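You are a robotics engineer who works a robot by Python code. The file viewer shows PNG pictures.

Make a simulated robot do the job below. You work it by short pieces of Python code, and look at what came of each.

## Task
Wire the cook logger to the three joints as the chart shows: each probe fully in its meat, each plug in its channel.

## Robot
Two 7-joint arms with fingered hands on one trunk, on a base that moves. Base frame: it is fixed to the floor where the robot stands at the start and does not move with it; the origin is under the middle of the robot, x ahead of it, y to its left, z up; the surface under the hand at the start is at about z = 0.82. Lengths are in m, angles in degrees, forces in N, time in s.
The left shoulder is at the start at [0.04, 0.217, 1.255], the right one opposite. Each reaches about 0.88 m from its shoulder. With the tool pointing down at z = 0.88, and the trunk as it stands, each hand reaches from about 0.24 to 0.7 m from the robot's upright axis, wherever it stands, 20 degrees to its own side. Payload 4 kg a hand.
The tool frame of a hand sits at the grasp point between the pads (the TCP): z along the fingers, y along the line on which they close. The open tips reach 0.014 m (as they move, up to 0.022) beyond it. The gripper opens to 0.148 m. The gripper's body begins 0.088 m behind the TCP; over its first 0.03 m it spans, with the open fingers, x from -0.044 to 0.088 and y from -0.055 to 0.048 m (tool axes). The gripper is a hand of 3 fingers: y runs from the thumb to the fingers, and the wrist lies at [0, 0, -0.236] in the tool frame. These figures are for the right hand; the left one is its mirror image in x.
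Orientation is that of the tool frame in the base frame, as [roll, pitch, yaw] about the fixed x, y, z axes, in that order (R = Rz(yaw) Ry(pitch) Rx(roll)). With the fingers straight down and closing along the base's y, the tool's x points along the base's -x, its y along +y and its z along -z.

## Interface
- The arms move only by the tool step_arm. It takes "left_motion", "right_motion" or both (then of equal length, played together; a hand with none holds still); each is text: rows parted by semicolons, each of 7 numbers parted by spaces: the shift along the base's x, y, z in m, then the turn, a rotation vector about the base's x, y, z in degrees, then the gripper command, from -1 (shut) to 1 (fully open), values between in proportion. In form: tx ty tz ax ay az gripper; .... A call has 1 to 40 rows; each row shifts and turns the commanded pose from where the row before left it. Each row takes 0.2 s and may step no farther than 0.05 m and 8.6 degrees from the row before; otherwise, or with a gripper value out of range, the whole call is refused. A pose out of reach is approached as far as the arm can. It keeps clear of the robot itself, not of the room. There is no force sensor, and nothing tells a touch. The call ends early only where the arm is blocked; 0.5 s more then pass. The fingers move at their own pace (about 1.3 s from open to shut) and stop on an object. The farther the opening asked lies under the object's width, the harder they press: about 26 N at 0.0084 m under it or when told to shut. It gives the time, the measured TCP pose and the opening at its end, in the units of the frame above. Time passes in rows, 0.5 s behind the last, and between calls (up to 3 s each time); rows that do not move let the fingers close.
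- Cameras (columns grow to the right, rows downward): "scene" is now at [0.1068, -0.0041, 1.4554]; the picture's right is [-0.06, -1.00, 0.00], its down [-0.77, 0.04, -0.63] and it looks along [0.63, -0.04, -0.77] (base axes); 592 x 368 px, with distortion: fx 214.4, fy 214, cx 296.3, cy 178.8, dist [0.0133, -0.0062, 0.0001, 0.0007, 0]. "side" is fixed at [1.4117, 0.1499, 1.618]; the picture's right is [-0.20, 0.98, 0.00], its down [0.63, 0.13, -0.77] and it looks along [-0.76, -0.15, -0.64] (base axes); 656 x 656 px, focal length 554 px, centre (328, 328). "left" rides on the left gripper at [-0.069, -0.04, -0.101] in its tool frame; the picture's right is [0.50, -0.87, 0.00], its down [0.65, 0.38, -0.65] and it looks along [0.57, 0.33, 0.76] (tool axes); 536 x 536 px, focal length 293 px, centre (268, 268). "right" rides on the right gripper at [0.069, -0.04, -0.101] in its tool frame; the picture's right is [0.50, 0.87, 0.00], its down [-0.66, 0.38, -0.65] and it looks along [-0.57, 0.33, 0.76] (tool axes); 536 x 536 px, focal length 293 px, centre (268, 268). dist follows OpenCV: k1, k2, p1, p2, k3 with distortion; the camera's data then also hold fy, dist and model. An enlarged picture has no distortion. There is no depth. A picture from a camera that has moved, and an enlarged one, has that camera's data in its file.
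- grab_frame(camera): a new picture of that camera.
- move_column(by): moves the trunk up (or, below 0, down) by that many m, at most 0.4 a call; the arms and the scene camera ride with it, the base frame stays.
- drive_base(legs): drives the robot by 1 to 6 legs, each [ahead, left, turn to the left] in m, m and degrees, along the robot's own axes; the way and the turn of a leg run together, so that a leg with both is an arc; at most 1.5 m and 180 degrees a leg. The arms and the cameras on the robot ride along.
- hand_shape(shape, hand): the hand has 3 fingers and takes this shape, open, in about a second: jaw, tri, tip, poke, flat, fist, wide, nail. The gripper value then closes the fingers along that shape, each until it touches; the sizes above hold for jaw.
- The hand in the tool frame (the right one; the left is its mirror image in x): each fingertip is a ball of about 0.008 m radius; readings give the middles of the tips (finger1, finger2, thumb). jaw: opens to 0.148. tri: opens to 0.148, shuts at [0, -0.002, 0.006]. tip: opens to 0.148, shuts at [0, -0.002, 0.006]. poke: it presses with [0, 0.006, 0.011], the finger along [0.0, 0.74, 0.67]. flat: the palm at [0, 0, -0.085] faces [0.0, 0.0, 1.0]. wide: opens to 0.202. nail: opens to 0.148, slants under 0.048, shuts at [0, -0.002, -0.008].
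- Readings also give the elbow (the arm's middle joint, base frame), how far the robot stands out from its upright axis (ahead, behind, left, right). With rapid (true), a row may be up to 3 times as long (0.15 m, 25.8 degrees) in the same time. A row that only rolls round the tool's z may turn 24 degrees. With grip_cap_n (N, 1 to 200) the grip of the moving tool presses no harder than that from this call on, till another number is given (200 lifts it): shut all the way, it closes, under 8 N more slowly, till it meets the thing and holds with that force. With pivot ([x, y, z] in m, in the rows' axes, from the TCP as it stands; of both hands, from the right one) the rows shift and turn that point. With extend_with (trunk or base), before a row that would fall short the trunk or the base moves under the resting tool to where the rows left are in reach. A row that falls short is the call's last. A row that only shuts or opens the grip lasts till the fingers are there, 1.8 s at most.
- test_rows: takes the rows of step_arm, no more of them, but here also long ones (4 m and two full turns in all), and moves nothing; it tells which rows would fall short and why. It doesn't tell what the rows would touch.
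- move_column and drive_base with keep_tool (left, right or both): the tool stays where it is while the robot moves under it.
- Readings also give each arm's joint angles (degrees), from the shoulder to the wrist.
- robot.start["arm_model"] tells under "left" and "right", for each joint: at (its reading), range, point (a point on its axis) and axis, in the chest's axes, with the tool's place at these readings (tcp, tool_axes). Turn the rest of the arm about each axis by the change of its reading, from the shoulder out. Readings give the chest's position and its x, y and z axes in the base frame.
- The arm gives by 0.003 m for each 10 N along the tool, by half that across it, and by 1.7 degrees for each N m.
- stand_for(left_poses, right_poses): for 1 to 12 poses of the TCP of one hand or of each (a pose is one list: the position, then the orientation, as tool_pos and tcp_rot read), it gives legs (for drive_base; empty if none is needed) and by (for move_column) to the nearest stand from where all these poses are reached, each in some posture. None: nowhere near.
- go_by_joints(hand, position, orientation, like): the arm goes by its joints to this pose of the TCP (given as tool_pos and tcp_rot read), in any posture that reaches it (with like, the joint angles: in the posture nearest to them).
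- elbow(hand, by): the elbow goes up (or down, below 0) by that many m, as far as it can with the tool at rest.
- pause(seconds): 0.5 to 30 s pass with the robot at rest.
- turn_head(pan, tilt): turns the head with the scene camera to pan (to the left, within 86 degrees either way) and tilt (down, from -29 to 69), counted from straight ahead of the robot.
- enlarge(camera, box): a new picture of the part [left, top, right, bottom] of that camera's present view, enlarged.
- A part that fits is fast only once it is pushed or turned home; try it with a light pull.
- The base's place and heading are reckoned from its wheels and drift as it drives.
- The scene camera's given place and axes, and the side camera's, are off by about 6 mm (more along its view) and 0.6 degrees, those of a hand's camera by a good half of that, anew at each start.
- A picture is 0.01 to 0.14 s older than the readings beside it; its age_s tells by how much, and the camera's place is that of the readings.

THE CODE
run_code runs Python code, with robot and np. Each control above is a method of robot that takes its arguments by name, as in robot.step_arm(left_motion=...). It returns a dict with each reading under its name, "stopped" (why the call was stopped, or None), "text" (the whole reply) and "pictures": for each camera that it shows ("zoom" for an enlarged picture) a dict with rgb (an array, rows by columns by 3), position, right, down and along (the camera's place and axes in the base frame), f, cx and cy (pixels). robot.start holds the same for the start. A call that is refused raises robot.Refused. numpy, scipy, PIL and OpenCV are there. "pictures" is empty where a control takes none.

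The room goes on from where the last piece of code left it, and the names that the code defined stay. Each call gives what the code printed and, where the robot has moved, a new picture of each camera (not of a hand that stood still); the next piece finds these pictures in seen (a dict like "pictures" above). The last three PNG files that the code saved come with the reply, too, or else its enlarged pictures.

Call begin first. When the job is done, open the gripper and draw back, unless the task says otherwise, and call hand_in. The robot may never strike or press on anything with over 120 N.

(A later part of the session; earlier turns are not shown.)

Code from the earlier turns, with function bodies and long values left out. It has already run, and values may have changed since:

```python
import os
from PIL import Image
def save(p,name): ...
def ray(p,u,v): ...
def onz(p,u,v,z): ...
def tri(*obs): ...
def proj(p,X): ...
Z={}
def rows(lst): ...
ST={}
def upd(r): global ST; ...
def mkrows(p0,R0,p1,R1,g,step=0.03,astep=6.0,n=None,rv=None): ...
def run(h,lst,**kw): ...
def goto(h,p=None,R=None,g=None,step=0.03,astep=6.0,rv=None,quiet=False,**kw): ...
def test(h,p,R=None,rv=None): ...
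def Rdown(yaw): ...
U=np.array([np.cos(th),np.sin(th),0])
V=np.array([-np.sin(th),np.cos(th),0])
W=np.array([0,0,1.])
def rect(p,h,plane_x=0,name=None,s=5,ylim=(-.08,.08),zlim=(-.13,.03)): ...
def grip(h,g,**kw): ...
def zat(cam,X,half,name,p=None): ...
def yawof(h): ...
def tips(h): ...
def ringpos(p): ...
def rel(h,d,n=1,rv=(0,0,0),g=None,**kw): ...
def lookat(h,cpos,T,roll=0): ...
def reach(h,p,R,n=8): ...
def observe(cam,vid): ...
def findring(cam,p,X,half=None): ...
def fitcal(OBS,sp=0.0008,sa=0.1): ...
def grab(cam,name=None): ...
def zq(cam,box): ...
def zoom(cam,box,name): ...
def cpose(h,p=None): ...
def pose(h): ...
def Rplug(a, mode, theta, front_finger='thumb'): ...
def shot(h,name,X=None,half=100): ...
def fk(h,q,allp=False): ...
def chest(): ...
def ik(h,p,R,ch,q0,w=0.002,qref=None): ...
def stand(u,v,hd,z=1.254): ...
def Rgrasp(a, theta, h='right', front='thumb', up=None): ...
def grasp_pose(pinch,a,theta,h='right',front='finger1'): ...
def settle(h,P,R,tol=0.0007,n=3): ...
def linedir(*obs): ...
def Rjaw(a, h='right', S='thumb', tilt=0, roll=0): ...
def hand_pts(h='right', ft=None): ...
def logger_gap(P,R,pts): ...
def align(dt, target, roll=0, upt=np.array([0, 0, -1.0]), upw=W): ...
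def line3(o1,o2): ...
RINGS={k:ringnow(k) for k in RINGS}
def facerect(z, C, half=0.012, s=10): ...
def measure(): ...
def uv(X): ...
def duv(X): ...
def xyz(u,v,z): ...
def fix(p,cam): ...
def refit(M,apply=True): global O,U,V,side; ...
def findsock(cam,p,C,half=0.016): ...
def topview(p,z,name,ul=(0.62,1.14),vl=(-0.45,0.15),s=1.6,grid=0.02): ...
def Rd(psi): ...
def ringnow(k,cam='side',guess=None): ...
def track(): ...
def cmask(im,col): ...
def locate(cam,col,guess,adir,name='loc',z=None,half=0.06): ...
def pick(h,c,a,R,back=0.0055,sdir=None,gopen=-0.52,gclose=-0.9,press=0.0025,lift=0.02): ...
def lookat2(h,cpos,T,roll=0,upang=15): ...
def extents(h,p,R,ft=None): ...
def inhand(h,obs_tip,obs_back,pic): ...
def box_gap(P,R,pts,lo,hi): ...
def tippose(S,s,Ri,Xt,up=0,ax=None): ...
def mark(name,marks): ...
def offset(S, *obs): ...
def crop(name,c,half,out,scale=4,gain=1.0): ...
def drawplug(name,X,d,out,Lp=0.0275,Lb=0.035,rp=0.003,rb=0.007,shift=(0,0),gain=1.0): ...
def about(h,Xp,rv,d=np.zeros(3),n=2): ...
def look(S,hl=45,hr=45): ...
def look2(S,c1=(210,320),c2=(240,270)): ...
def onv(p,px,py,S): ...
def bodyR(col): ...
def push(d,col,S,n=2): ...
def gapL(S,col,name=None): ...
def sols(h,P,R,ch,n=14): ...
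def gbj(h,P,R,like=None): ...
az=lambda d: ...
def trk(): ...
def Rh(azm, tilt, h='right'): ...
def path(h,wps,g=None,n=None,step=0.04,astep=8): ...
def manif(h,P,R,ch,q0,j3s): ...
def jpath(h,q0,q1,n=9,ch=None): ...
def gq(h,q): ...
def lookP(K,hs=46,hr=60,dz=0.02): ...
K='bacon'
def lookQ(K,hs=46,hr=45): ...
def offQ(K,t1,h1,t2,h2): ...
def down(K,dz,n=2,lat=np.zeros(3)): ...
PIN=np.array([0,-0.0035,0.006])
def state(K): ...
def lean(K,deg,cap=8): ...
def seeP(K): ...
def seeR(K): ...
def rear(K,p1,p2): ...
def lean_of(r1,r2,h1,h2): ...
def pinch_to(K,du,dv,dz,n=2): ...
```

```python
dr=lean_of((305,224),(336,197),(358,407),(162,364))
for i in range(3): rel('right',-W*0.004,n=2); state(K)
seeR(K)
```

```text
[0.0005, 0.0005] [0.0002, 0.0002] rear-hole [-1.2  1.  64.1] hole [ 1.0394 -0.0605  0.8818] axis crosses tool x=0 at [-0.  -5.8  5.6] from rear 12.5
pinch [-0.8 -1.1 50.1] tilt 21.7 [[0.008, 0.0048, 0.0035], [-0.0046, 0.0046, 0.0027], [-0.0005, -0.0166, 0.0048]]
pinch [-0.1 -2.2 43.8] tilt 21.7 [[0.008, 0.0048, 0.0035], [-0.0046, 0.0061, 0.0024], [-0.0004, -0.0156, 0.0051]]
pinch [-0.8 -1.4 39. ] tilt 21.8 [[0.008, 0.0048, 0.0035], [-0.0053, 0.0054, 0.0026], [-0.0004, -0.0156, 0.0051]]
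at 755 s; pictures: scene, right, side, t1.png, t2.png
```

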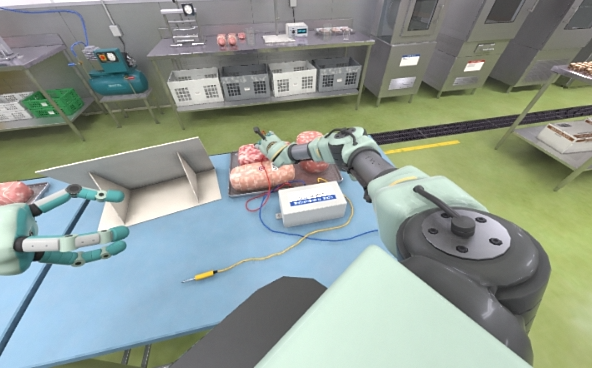

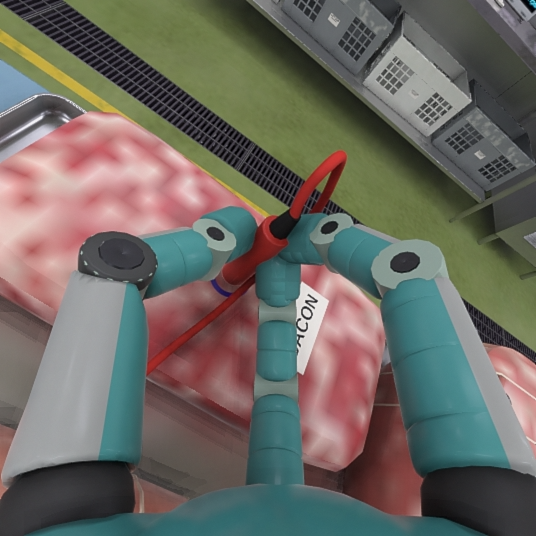

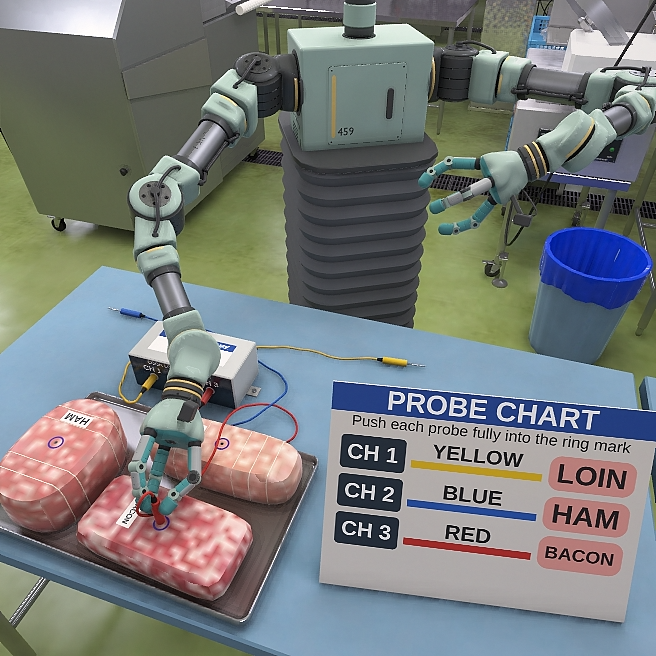

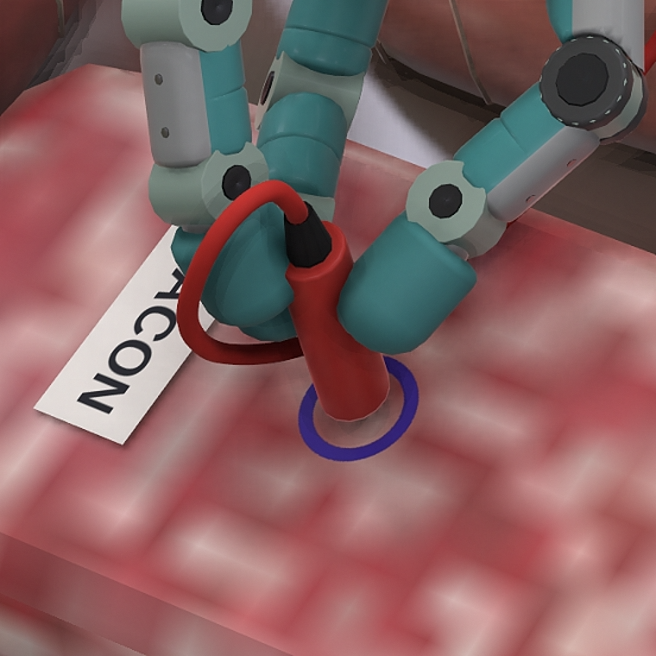

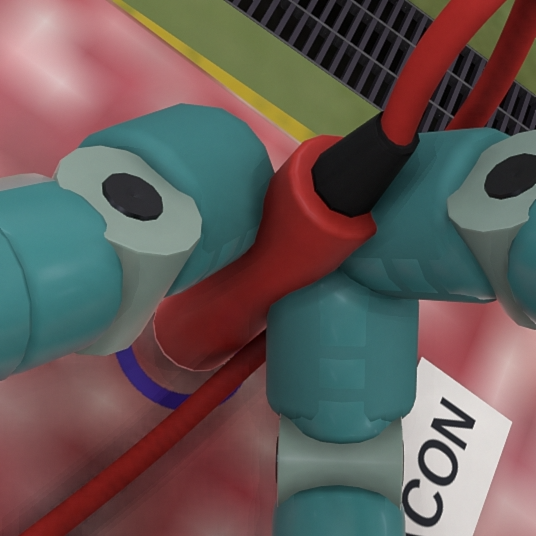

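```python
def base_pic(K,name):
    zat('side',RINGS[K]+W*0.005,46,'t1'); crop('t1',proj(Z['t1'],RINGS[K]+W*0.004),70,name,scale=4,gain=1.2); os.remove('t1.png')
for i,nm in enumerate(('c1','c2','c3')):
    rel('right',-W*0.003,n=2); state(K); base_pic(K,nm)
```

```text
pinch [-1.1 -1.3 37.4] tilt 21.8 [[0.008, 0.0048, 0.0035], [-0.0053, 0.0054, 0.0026], [-0.0004, -0.0156, 0.0051]]
pinch [-0.6 -2.2 33.4] tilt 21.9 [[0.008, 0.0048, 0.0035], [-0.0053, 0.0054, 0.0026], [-0.0004, -0.0156, 0.0051]]
pinch [ 0.4 -1.1 33.6] tilt 21.5 [[0.008, 0.0048, 0.0035], [-0.0053, 0.0062, 0.0015], [-0.0004, -0.0156, 0.0051]]
at 758 s; pictures: scene, right, side, c1.png, c2.png, c3.png
```

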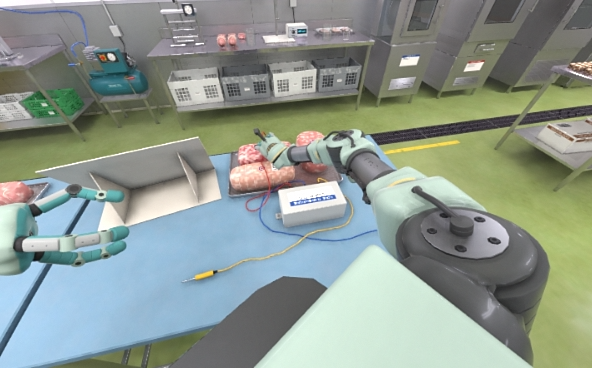

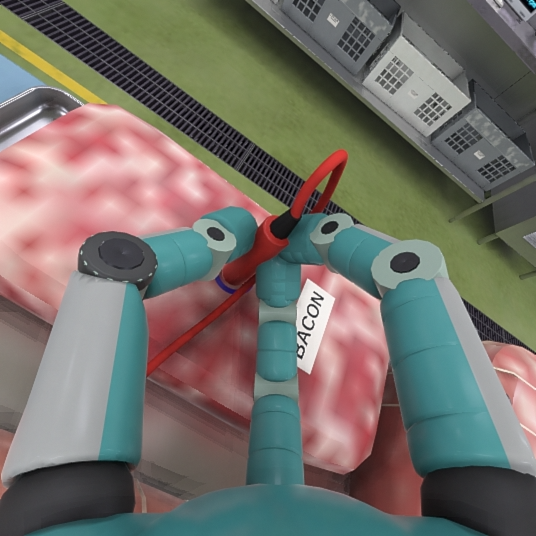

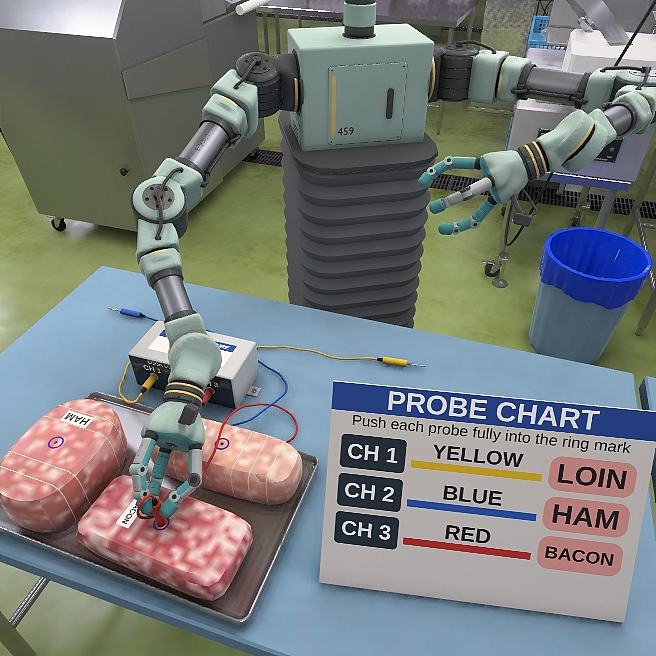

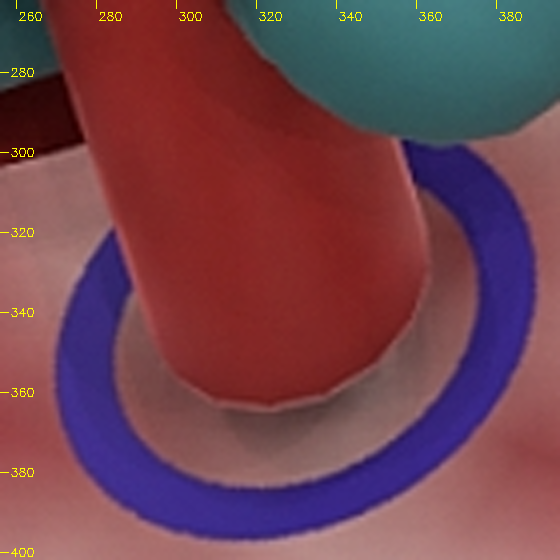

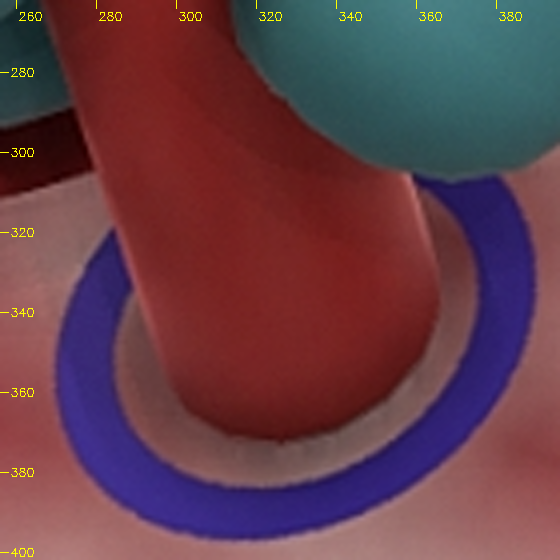

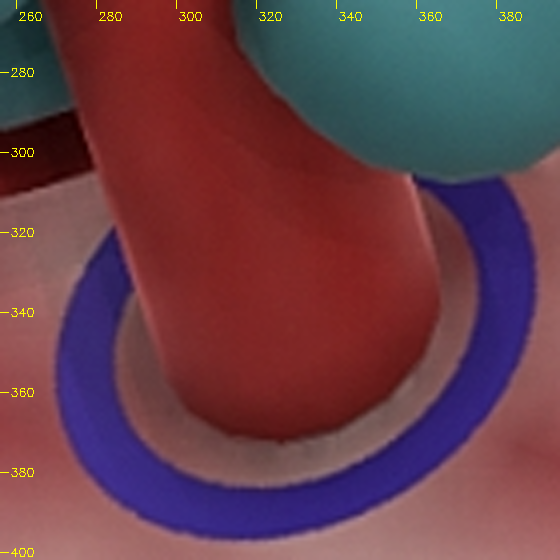

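```python
rel('right',-W*0.002,n=1); state(K)
rel('right',W*0.007,n=2); state(K)
grip('right',-0.9,grip_cap_n=3)
rel('right',W*0.005,n=2); state(K); base_pic(K,'c1')
grip('right',-0.55,grip_cap_n=200)
t,R=pose('right')
rel('right',-R[:,2]*0.03,n=3); rel('right',-R[:,2]*0.04+W*0.05,n=3)
base_pic(K,'c2')
zat('side',xyz(0.95,-0.03,0.9),110,'s1')
```

```text
pinch [ 0.4 -1.2 33.5] tilt 21.4 [[0.008, 0.0048, 0.0035], [-0.0053, 0.0062, 0.0015], [-0.0004, -0.0156, 0.0051]]
pinch [ 0.6 -1.1 33.2] tilt 21.9 [[0.008, 0.0048, 0.0035], [-0.0054, 0.0049, 0.0028], [-0.0004, -0.0156, 0.0051]]
right w 0.0167 [[0.0086, 0.0063, 0.0047], [-0.0065, 0.006, 0.0031], [-0.0002, -0.0175, 0.0055]]
pinch [ 0.  -2.8 37.9] tilt 22.1 [[0.0113, 0.0066, 0.0052], [-0.0126, 0.0084, 0.0052], [-0.0002, -0.0175, 0.0055]]
right w 0.0328 [[0.0211, 0.0113, 0.0049], [-0.0205, 0.0111, 0.0067], [-0.0008, -0.0247, 0.0059]]
at 765 s; pictures: scene, right, side, c1.png, c2.png, s1.png
```

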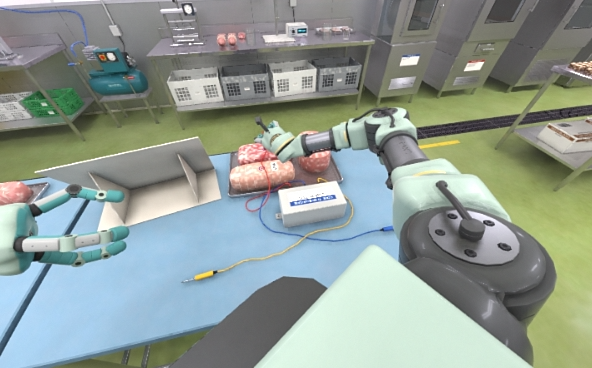

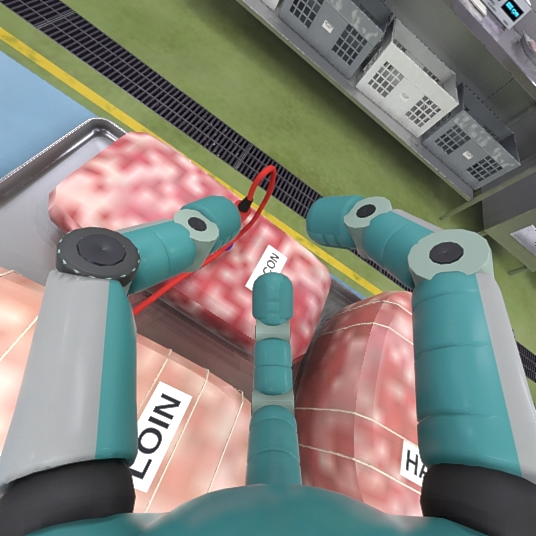

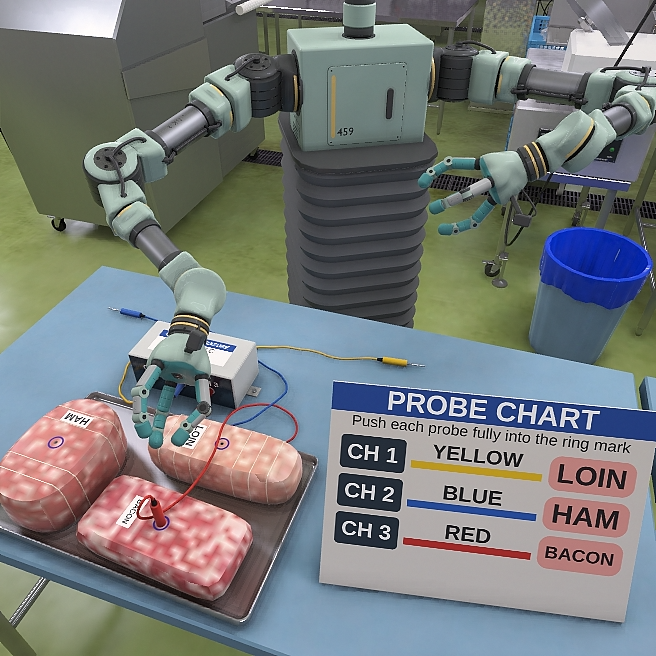

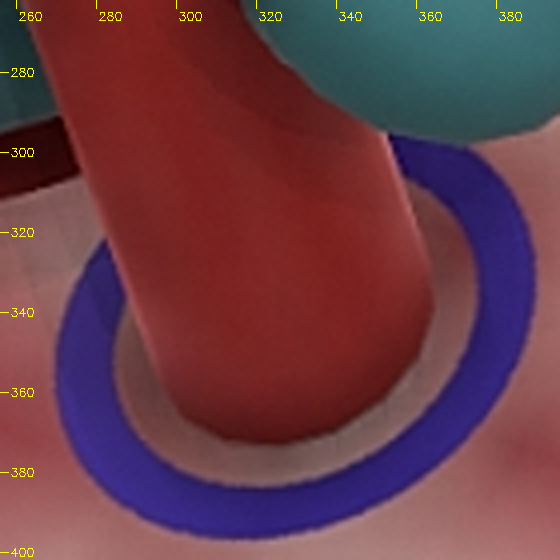

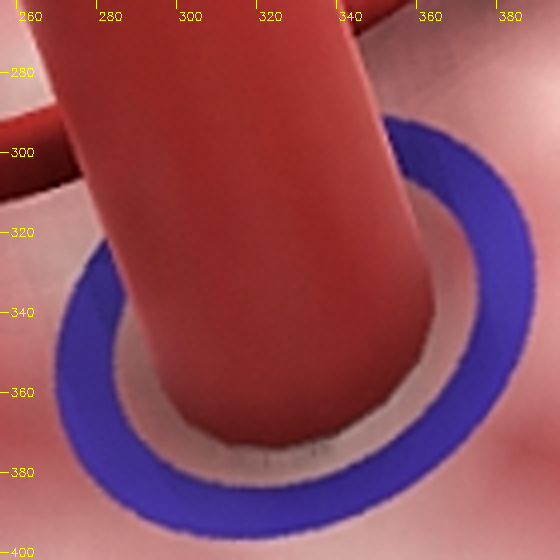

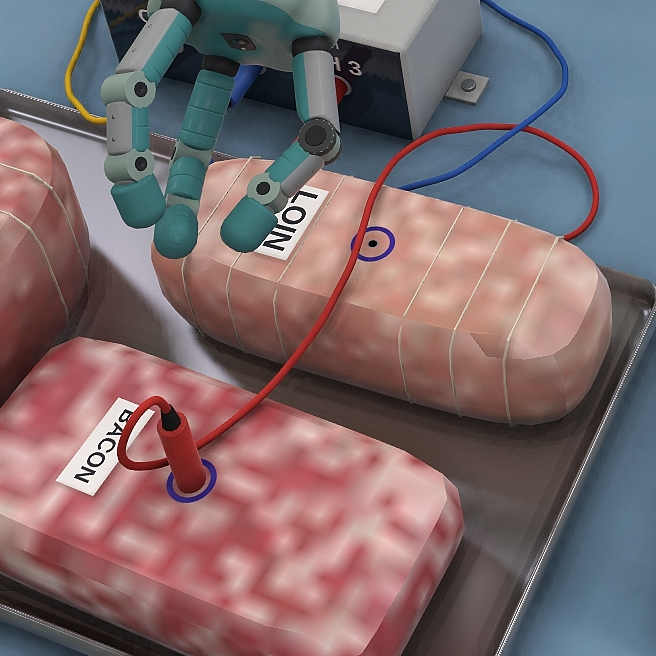

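```python
zat('side',xyz(0.78,-0.02,0.85),55,'s1')
zat('scene',xyz(0.72,-0.05,0.84),70,'s2')
zat('side',RINGS['loin'],46,'s3')
```

```text
at 765 s; pictures: s1.png, s2.png, s3.png
```

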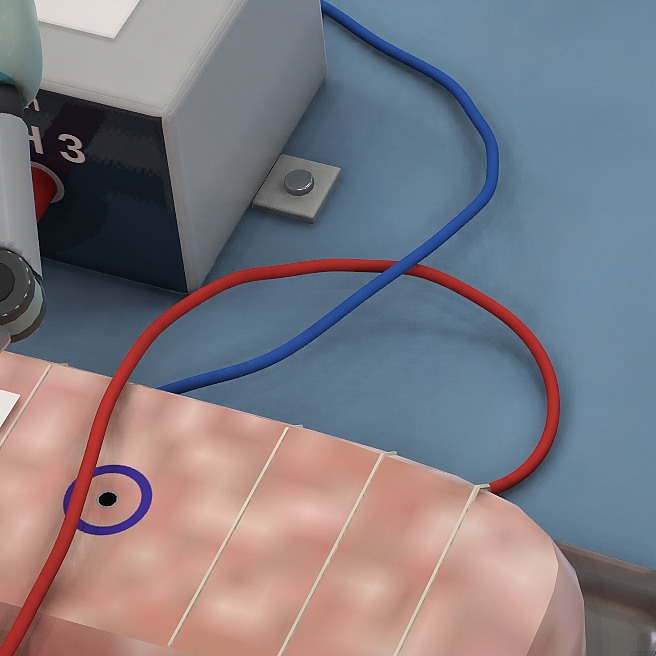

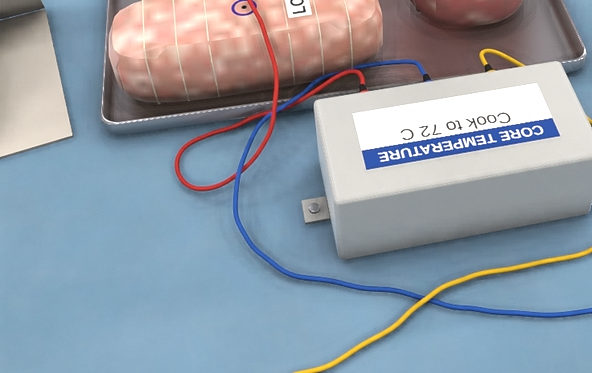

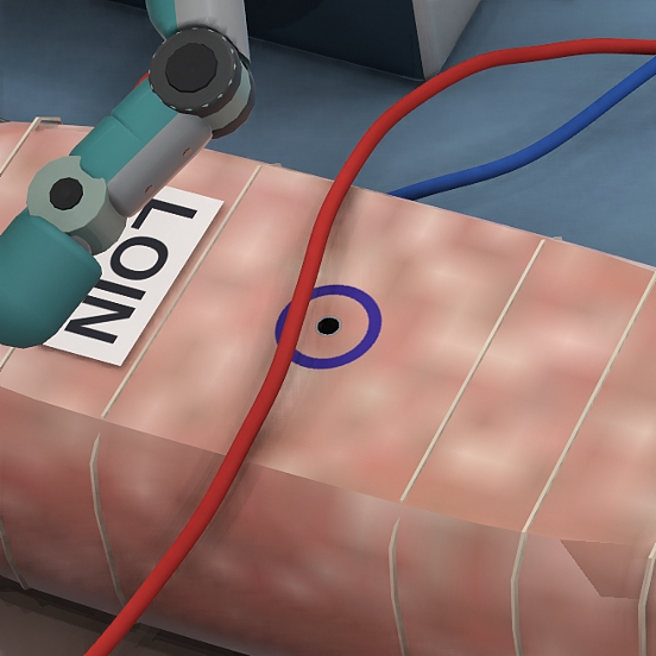

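```python
from scipy.interpolate import splprep,splev
def curve3(pa,A,pb,B):
    tck,_=splprep(np.array(B,float).T,s=0,k=min(3,len(B)-1)); Bd=np.array(splev(np.linspace(0,1,200),tck)).T
    for a_ in A:
        c=[tri((pa,*a_),(pb,*b_)) for b_ in Bd]; i=int(np.argmin([x[1][0] for x in c])); print(a_,np.round(uv(c[i][0]),3),c[i][1][0],np.round(Bd[i]))
curve3(Z['s1'],[(75,510),(98,440),(120,380),(160,320),(230,277),(330,264),(400,267)],Z['s2'],[(252,3),(263,30),(274,70),(276,105),(266,145),(245,170),(210,187)])
print('blue')
curve3(Z['s1'],[(170,388),(260,362),(340,313),(405,266)],Z['s2'],[(340,72),(300,93),(265,118),(245,160),(237,205)])
```

```text
(75, 510) [ 0.898 -0.04   0.897] 0.0004 [252.   3.]
(98, 440) [ 0.881 -0.04   0.907] 0.0 [253.   6.]
(120, 380) [ 0.861 -0.043  0.908] 0.0 [259.  19.]
(160, 320) [ 0.828 -0.049  0.895] 0.0 [270.  54.]
(230, 277) [ 0.789 -0.047  0.873] 0.0 [276. 101.]
(330, 264) [ 0.757 -0.03   0.851] 0.0001 [264. 148.]
(400, 267) [ 0.744 -0.012  0.843] 0.0001 [246. 169.]
blue
(170, 388) [ 0.813 -0.058  0.846] 0.0 [288. 100.]
(260, 362) [ 0.797 -0.036  0.847] 0.0001 [266. 116.]
(340, 313) [ 0.772 -0.02   0.848] 0.0001 [252. 139.]
(405, 266) [ 0.745 -0.01   0.845] 0.0 [243. 167.]
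at 765 s; pictures: none, as the robot has not moved
```

```python
goto('right',xyz(0.90,-0.08,1.08),Rh(35,22))
cR=np.array(ST['chest axes']).T; cp=np.array(ST['chest position']); qn=np.array(ST['right_joint angles']); print(qn)
PV,RV=xyz(0.78,-0.10,1.04),Rjaw(az(150))
qv=manif('right',PV,RV,(cp,cR),[85,55,-95,80,-140,115,-50],(-95,))[0][0]; print(np.round(qv))
jpath('right',qn,qv)
```

```text
right at [ 0.8922 -0.1691  1.0814] err mm [3.2 2.5 0.7] deg [ 0.  -0.2  0.3] w 0.0329
[  94.    71.5 -114.3  104.    12.   -29.6 -171. ]
[  94.   55.  -95.   88. -122.  107.  -32.]
[ 0.9  -0.08  1.08] z [ 0.76  0.54 -0.37] needle [-0.3  -0.21 -0.93] elbow [ 0.57 -0.42  1.27]
[ 0.87 -0.02  1.12] z [ 0.6   0.74 -0.29] needle [-0.37 -0.06 -0.93] elbow [ 0.58 -0.41  1.27]
[0.83 0.03 1.13] z [ 0.39  0.87 -0.29] needle [-0.52 -0.05 -0.85] elbow [ 0.59 -0.4   1.27]
[0.79 0.05 1.12] z [ 0.18  0.9  -0.39] needle [-0.68 -0.17 -0.71] elbow [ 0.6  -0.39  1.27]
[0.76 0.05 1.09] z [ 0.01  0.84 -0.55] needle [-0.81 -0.31 -0.49] elbow [ 0.6  -0.38  1.28]
[0.74 0.02 1.06] z [-0.08  0.68 -0.72] needle [-0.91 -0.35 -0.23] elbow [ 0.61 -0.37  1.28]
[ 0.75 -0.01  1.04] z [-0.09  0.47 -0.88] needle [-0.98 -0.21 -0.01] elbow [ 0.61 -0.36  1.28]
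[ 0.76 -0.06  1.03] z [-0.05  0.23 -0.97] needle [-0.99  0.11  0.08] elbow [ 0.62 -0.34  1.28]
[ 0.78 -0.1   1.04] z [ 0.  0. -1.] needle [-0.87  0.5  -0.  ] elbow [ 0.62 -0.33  1.28]
at 767 s; pictures: scene, right, side
```

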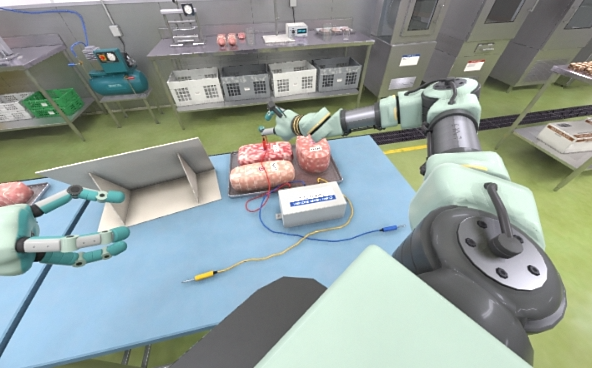

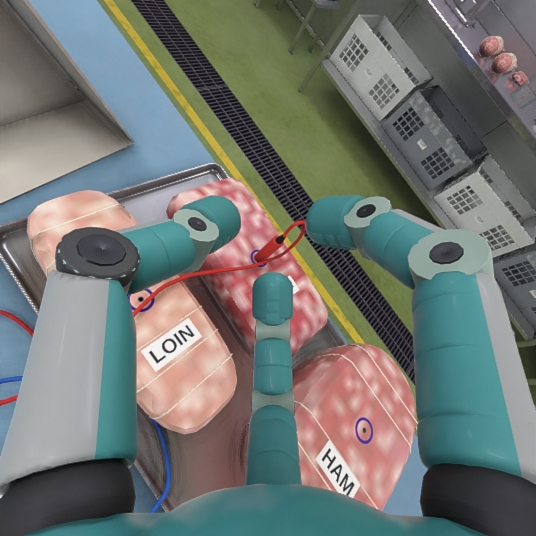

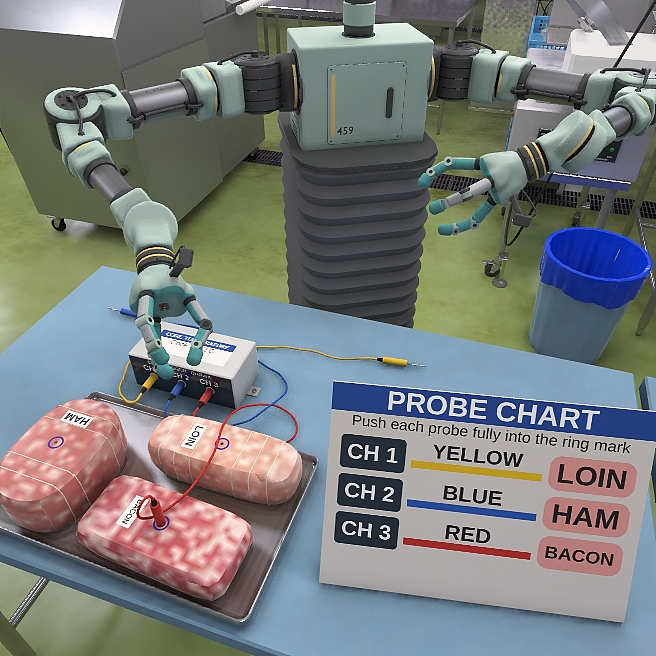

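```python
gbj('right',PV,RV,qv)
grip('right',-0.97)
goto('right',xyz(0.818,-0.080,0.93),RV,quiet=True)
goto('right',xyz(0.818,-0.080,0.881),RV,step=0.01)
print(np.round([uv(x) for x in tips('right')],3))
zat('side',xyz(0.84,-0.04,0.88),55,'s1')
```

```text
None [94.5, 56.4, -95.6, 90.1, -121.5, 106.4, -30.6] [ 0.779 -0.102  1.04 ]
right w 0.0002 [[0.0058, 0.0042, 0.0053], [-0.0054, 0.0034, 0.0062], [-0.0004, -0.0044, 0.0057]]
right at [ 0.8048 -0.1628  0.8813] err mm [-2.6  0.6 -0.3] deg [-0.1 -0.1 -0. ] w 0.0002
[[ 0.818 -0.086  0.875]
 [ 0.809 -0.082  0.875]
 [ 0.817 -0.076  0.875]]
at 776 s; pictures: scene, right, side, s1.png
```

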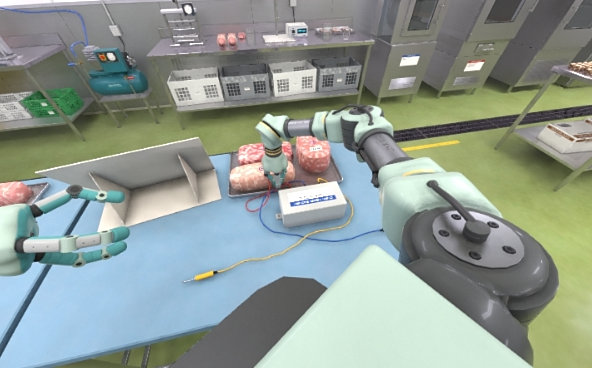

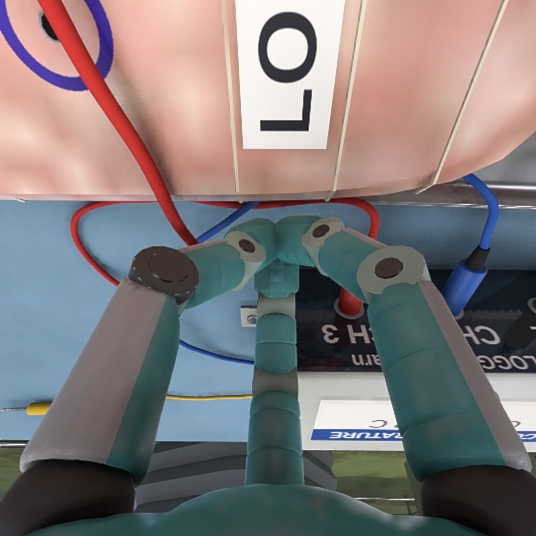

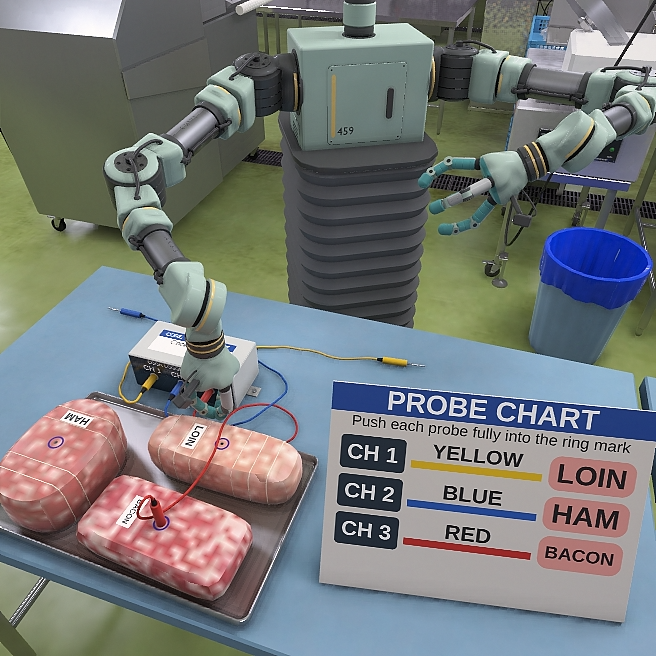

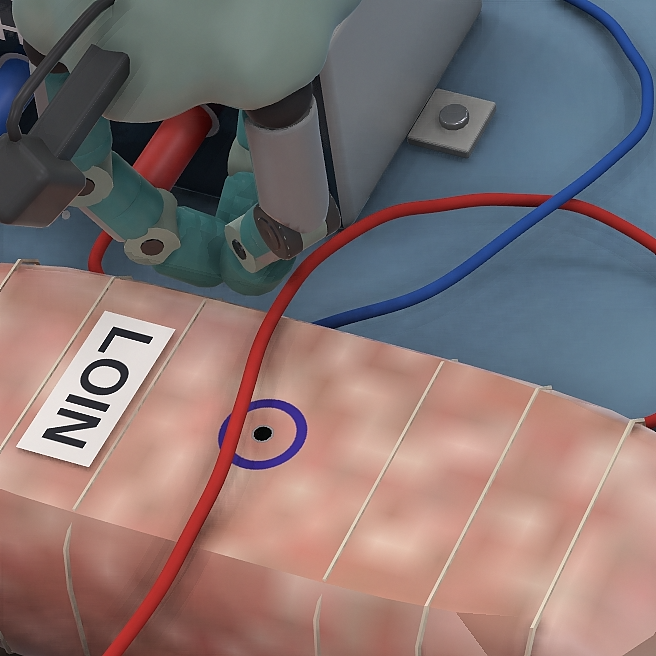

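```python
rel('right',V*0.07+U*0.004,n=10)
zat('side',xyz(0.92,-0.02,0.88),80,'s1')
```

```text
at 778 s; pictures: scene, right, side, s1.png
```

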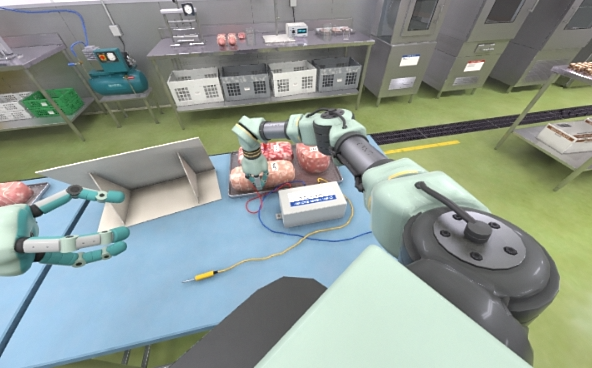

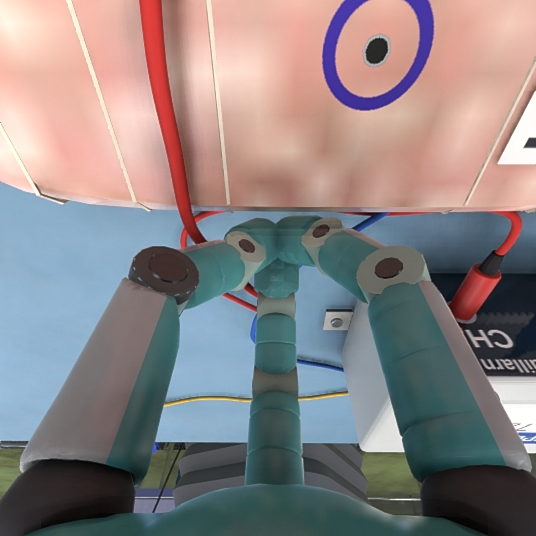

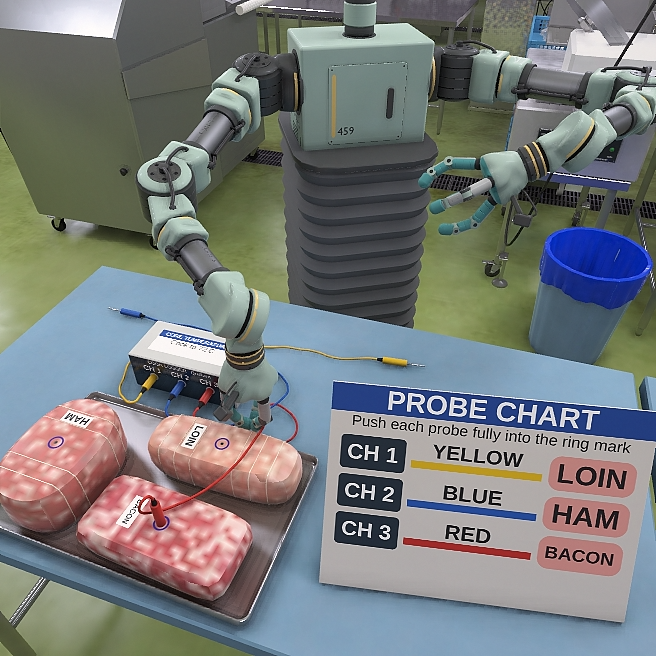

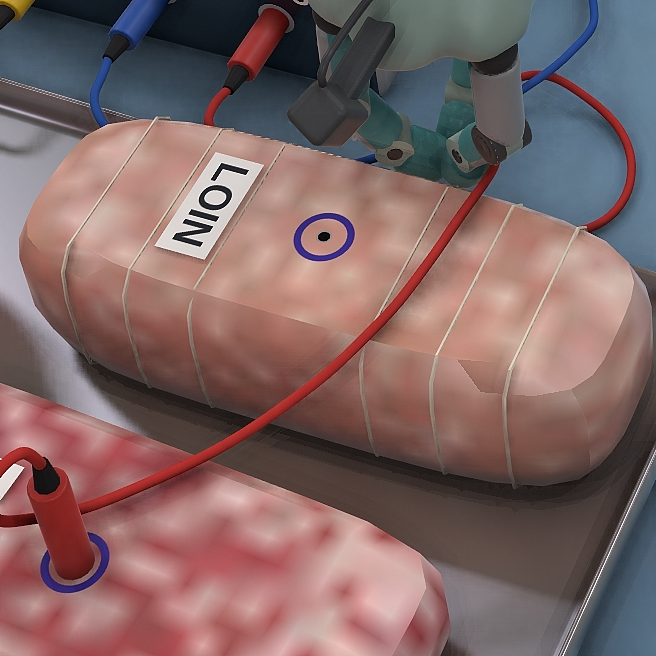

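```python
rel('right',-V*0.015,n=3); rel('right',W*0.10,n=5)
t,R=pose('left'); print(uv(t),uv(np.array(ST['left_elbow'])))
Pl=xyz(0.47,0.36,1.20); print(reach('left',Pl,R)[1])
goto('left',Pl,R); print(uv(np.array(ST['left_elbow'])))
cy,ay=locate('side','yellow',xyz(0.56,0.17,0.828),V,'loc')
Ry=Rjaw(ay)
print(robot.test_rows(right_motion=rows(path('right',[(xyz(0.66,0.05,0.98),Rjaw(az(120))),(cy+W*0.045,Ry),(cy+W*0.005,Ry)],n=6)))['text'])
```

```text
[0.4983 0.22   1.1687] [0.1696 0.5302 1.2838]
every row is in reach
left fingertips at the last pose, as now bent (base frame): [[0.5, 0.323, 1.155], [0.471, 0.281, 1.221], [0.552, 0.304, 1.218]]
left at [0.5045 0.3059 1.2019] err mm [-0.2 -3.   1.3] deg [-0.1  0.1  0. ] w 0.0809
[0.1133 0.5407 1.29  ]
yellow centre [0.5409 0.1792 0.8274] dir [-0.0995  0.995   0.    ] len 50.6 wid 19.1
every row is in reach
right fingertips at the last pose, as now bent (base frame): [[0.553, 0.115, 0.826], [0.552, 0.126, 0.825], [0.561, 0.121, 0.825]]
at 783 s; pictures: scene, right, left, side, loc.png
```

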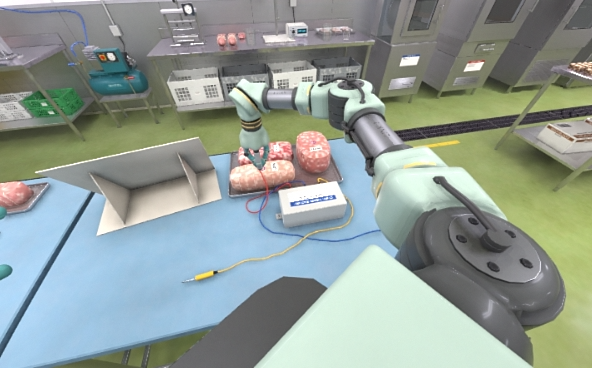

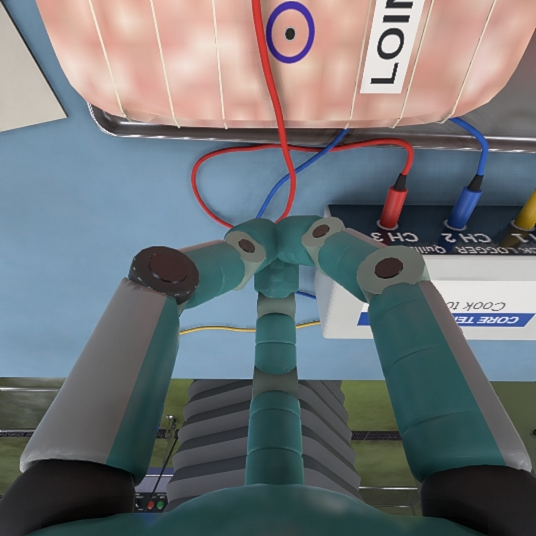

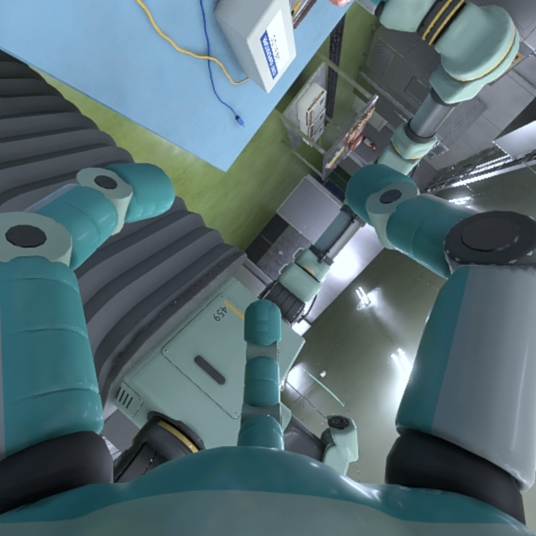

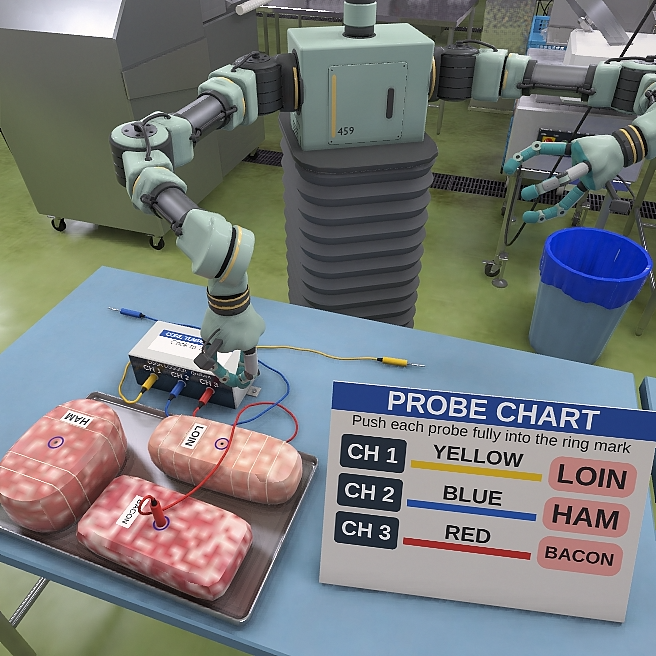

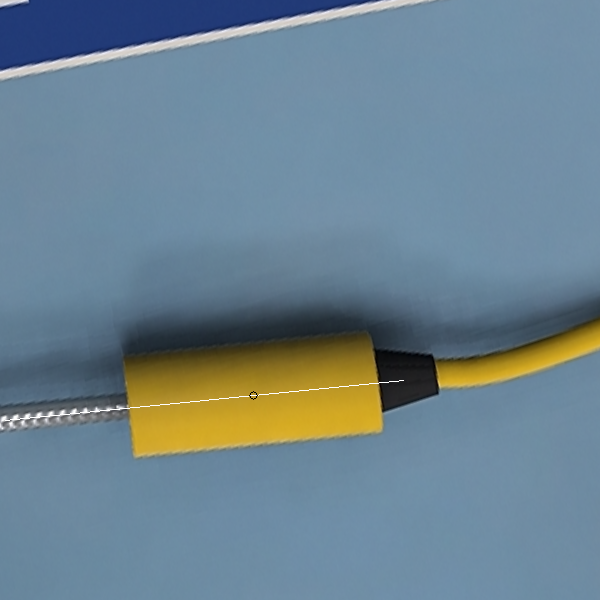

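```python
zat('right',RINGS['loin'],70,'a1')
r=upd(robot.pause(seconds=5))
zat('right',RINGS['loin'],70,'a2')
zat('side',RINGS['loin'],46,'s1')
```

```text
at 788 s; pictures: scene, side, a1.png, a2.png, s1.png
```

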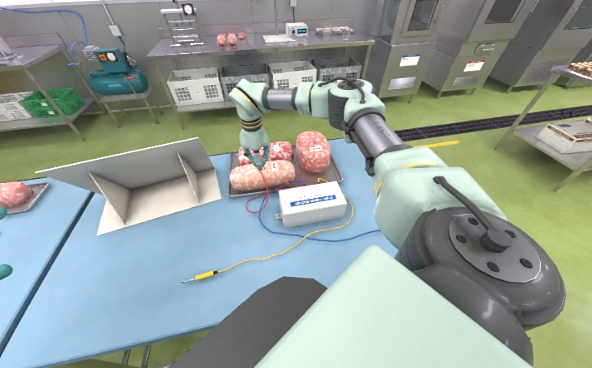

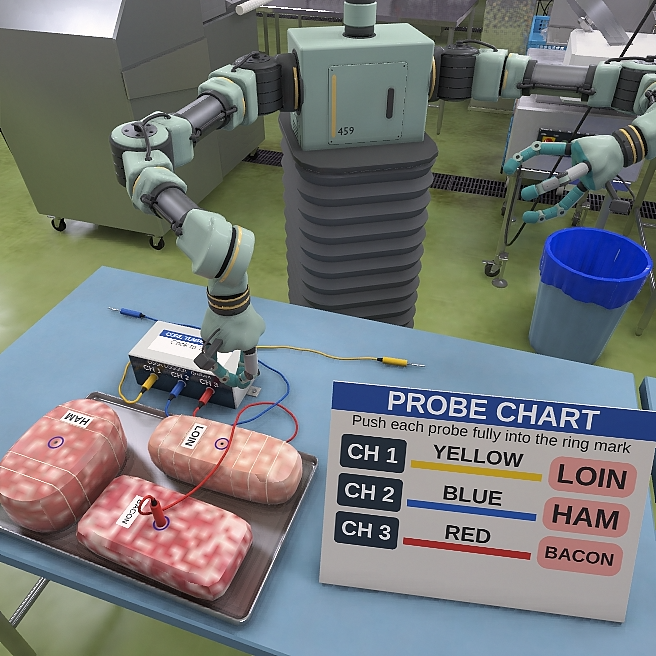

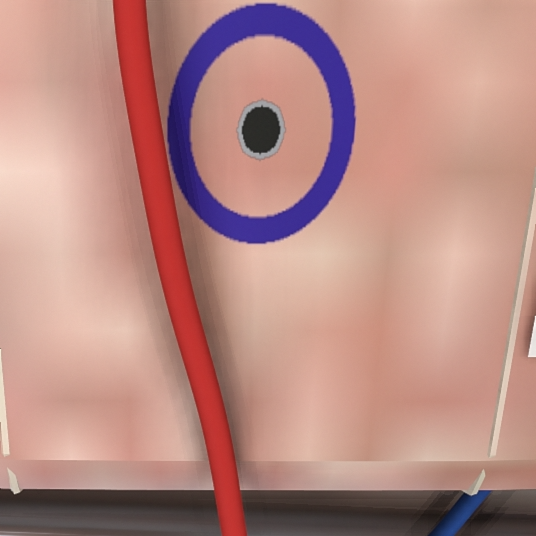

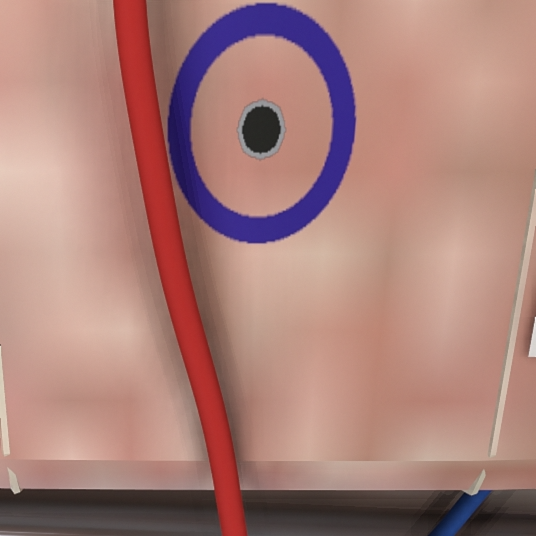

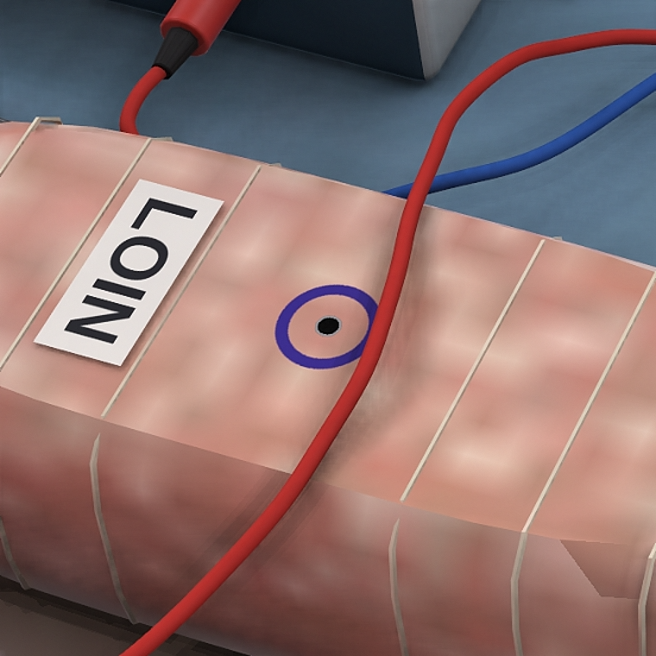

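```python
goto('right',xyz(0.66,0.05,0.98),Rjaw(az(120)),g=-0.5,quiet=True)
goto('right',cy+W*0.045,Ry)
print(ST['right_joint angles'],ST['chest position'])
cy,ay=locate('right','yellow',cy,ay,'loc')
```

```text
right at [0.5571 0.1234 0.8719] err mm [-0.2  1.4 -1.1] deg [-0.3 -0.3 -0.1] w 0.0366
[66.6, 15.1, -87.9, 95.1, -147.5, 106.9, 70.0] [0.143, -0.0427, 1.273]
yellow centre [0.5403 0.1831 0.8274] dir [-0.1026  0.9947 -0.    ] len 53.3 wid 13.7
at 793 s; pictures: scene, right, side, loc.png
```

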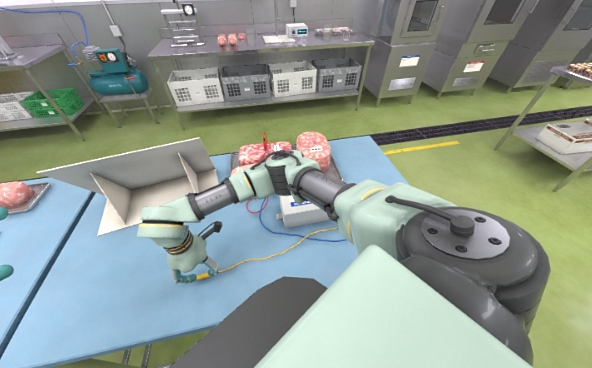

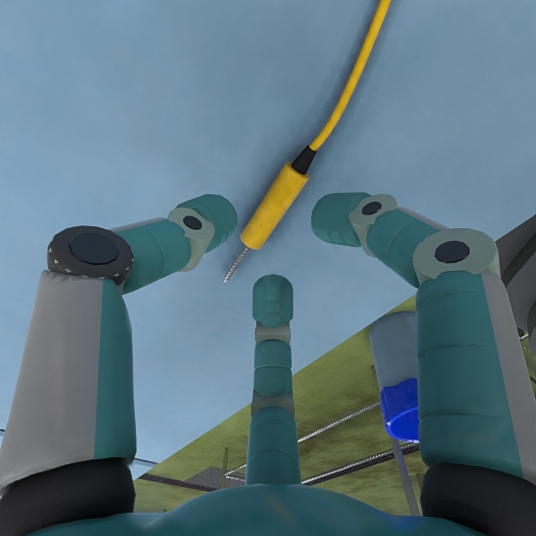

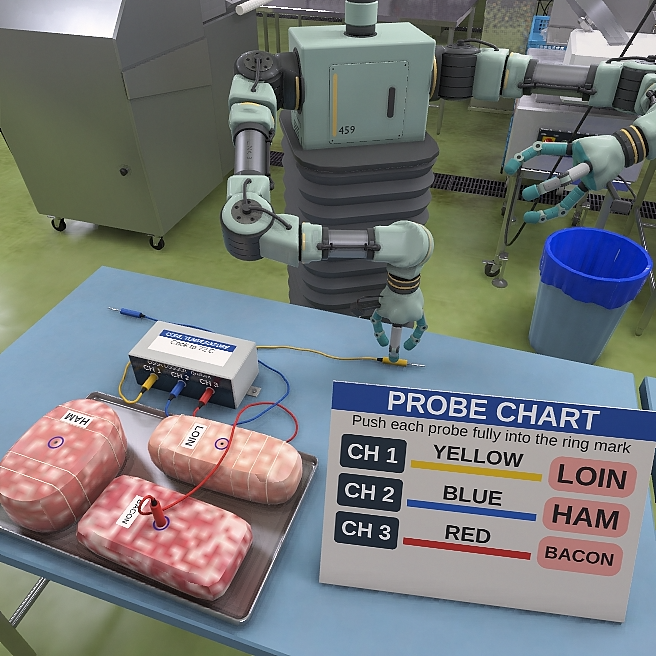

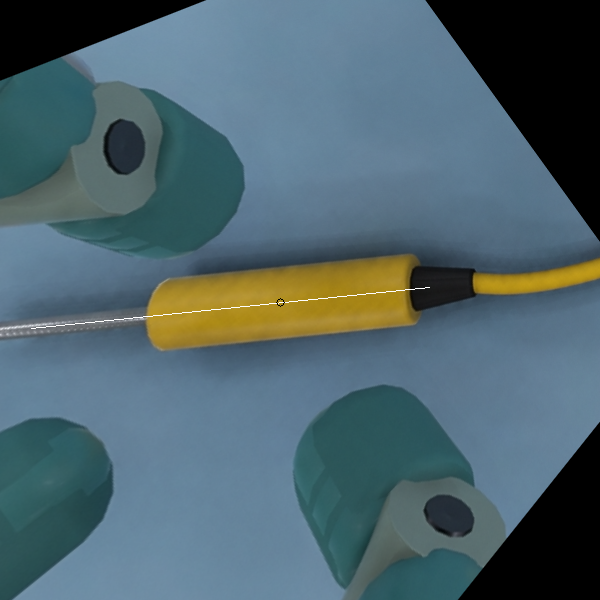

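```python
Ry=Rjaw(ay)
WP=[(xyz(0.56,0.10,0.94),Rjaw(az(115))),(xyz(0.59,-0.10,1.02),Rjaw(az(160))),(xyz(0.63,-0.30,1.08),Rjaw(az(195))),(xyz(0.70,-0.40,1.11),Rjaw(az(205)))]
print(robot.test_rows(right_motion=rows(path('right',WP,n=6)))['text'])
pick('right',cy,ay,Ry,back=0.009,gopen=-0.5,press=0.002)
shot('right','g1',half=100)
```

```text
every row is in reach
right fingertips at the last pose, as now bent (base frame): [[0.685, -0.476, 1.105], [0.642, -0.491, 1.105], [0.65, -0.446, 1.105]]
right w 0.0366 [[0.0233, 0.0132, 0.0061], [-0.0232, 0.013, 0.0067], [-0.0002, -0.026, 0.0052]]
settled err [-0.8  2.2 -0.3] [0.2 0.2 0.2]
before last step [0.8 1.3 2.6]
down [-0.9  0.7 -1.1] [0.8279 0.8278 0.8289]
right w 0.0208 [[0.0059, 0.0074, 0.0014], [-0.005, 0.0076, 0.0012], [0.0005, -0.0146, 0.0043]]
lifted 0.0199 [[0.0059, 0.0074, 0.0014], [-0.0044, 0.008, 0.0022], [0.0005, -0.0146, 0.0043]]
at 799 s; pictures: scene, right, side, g1.png
```

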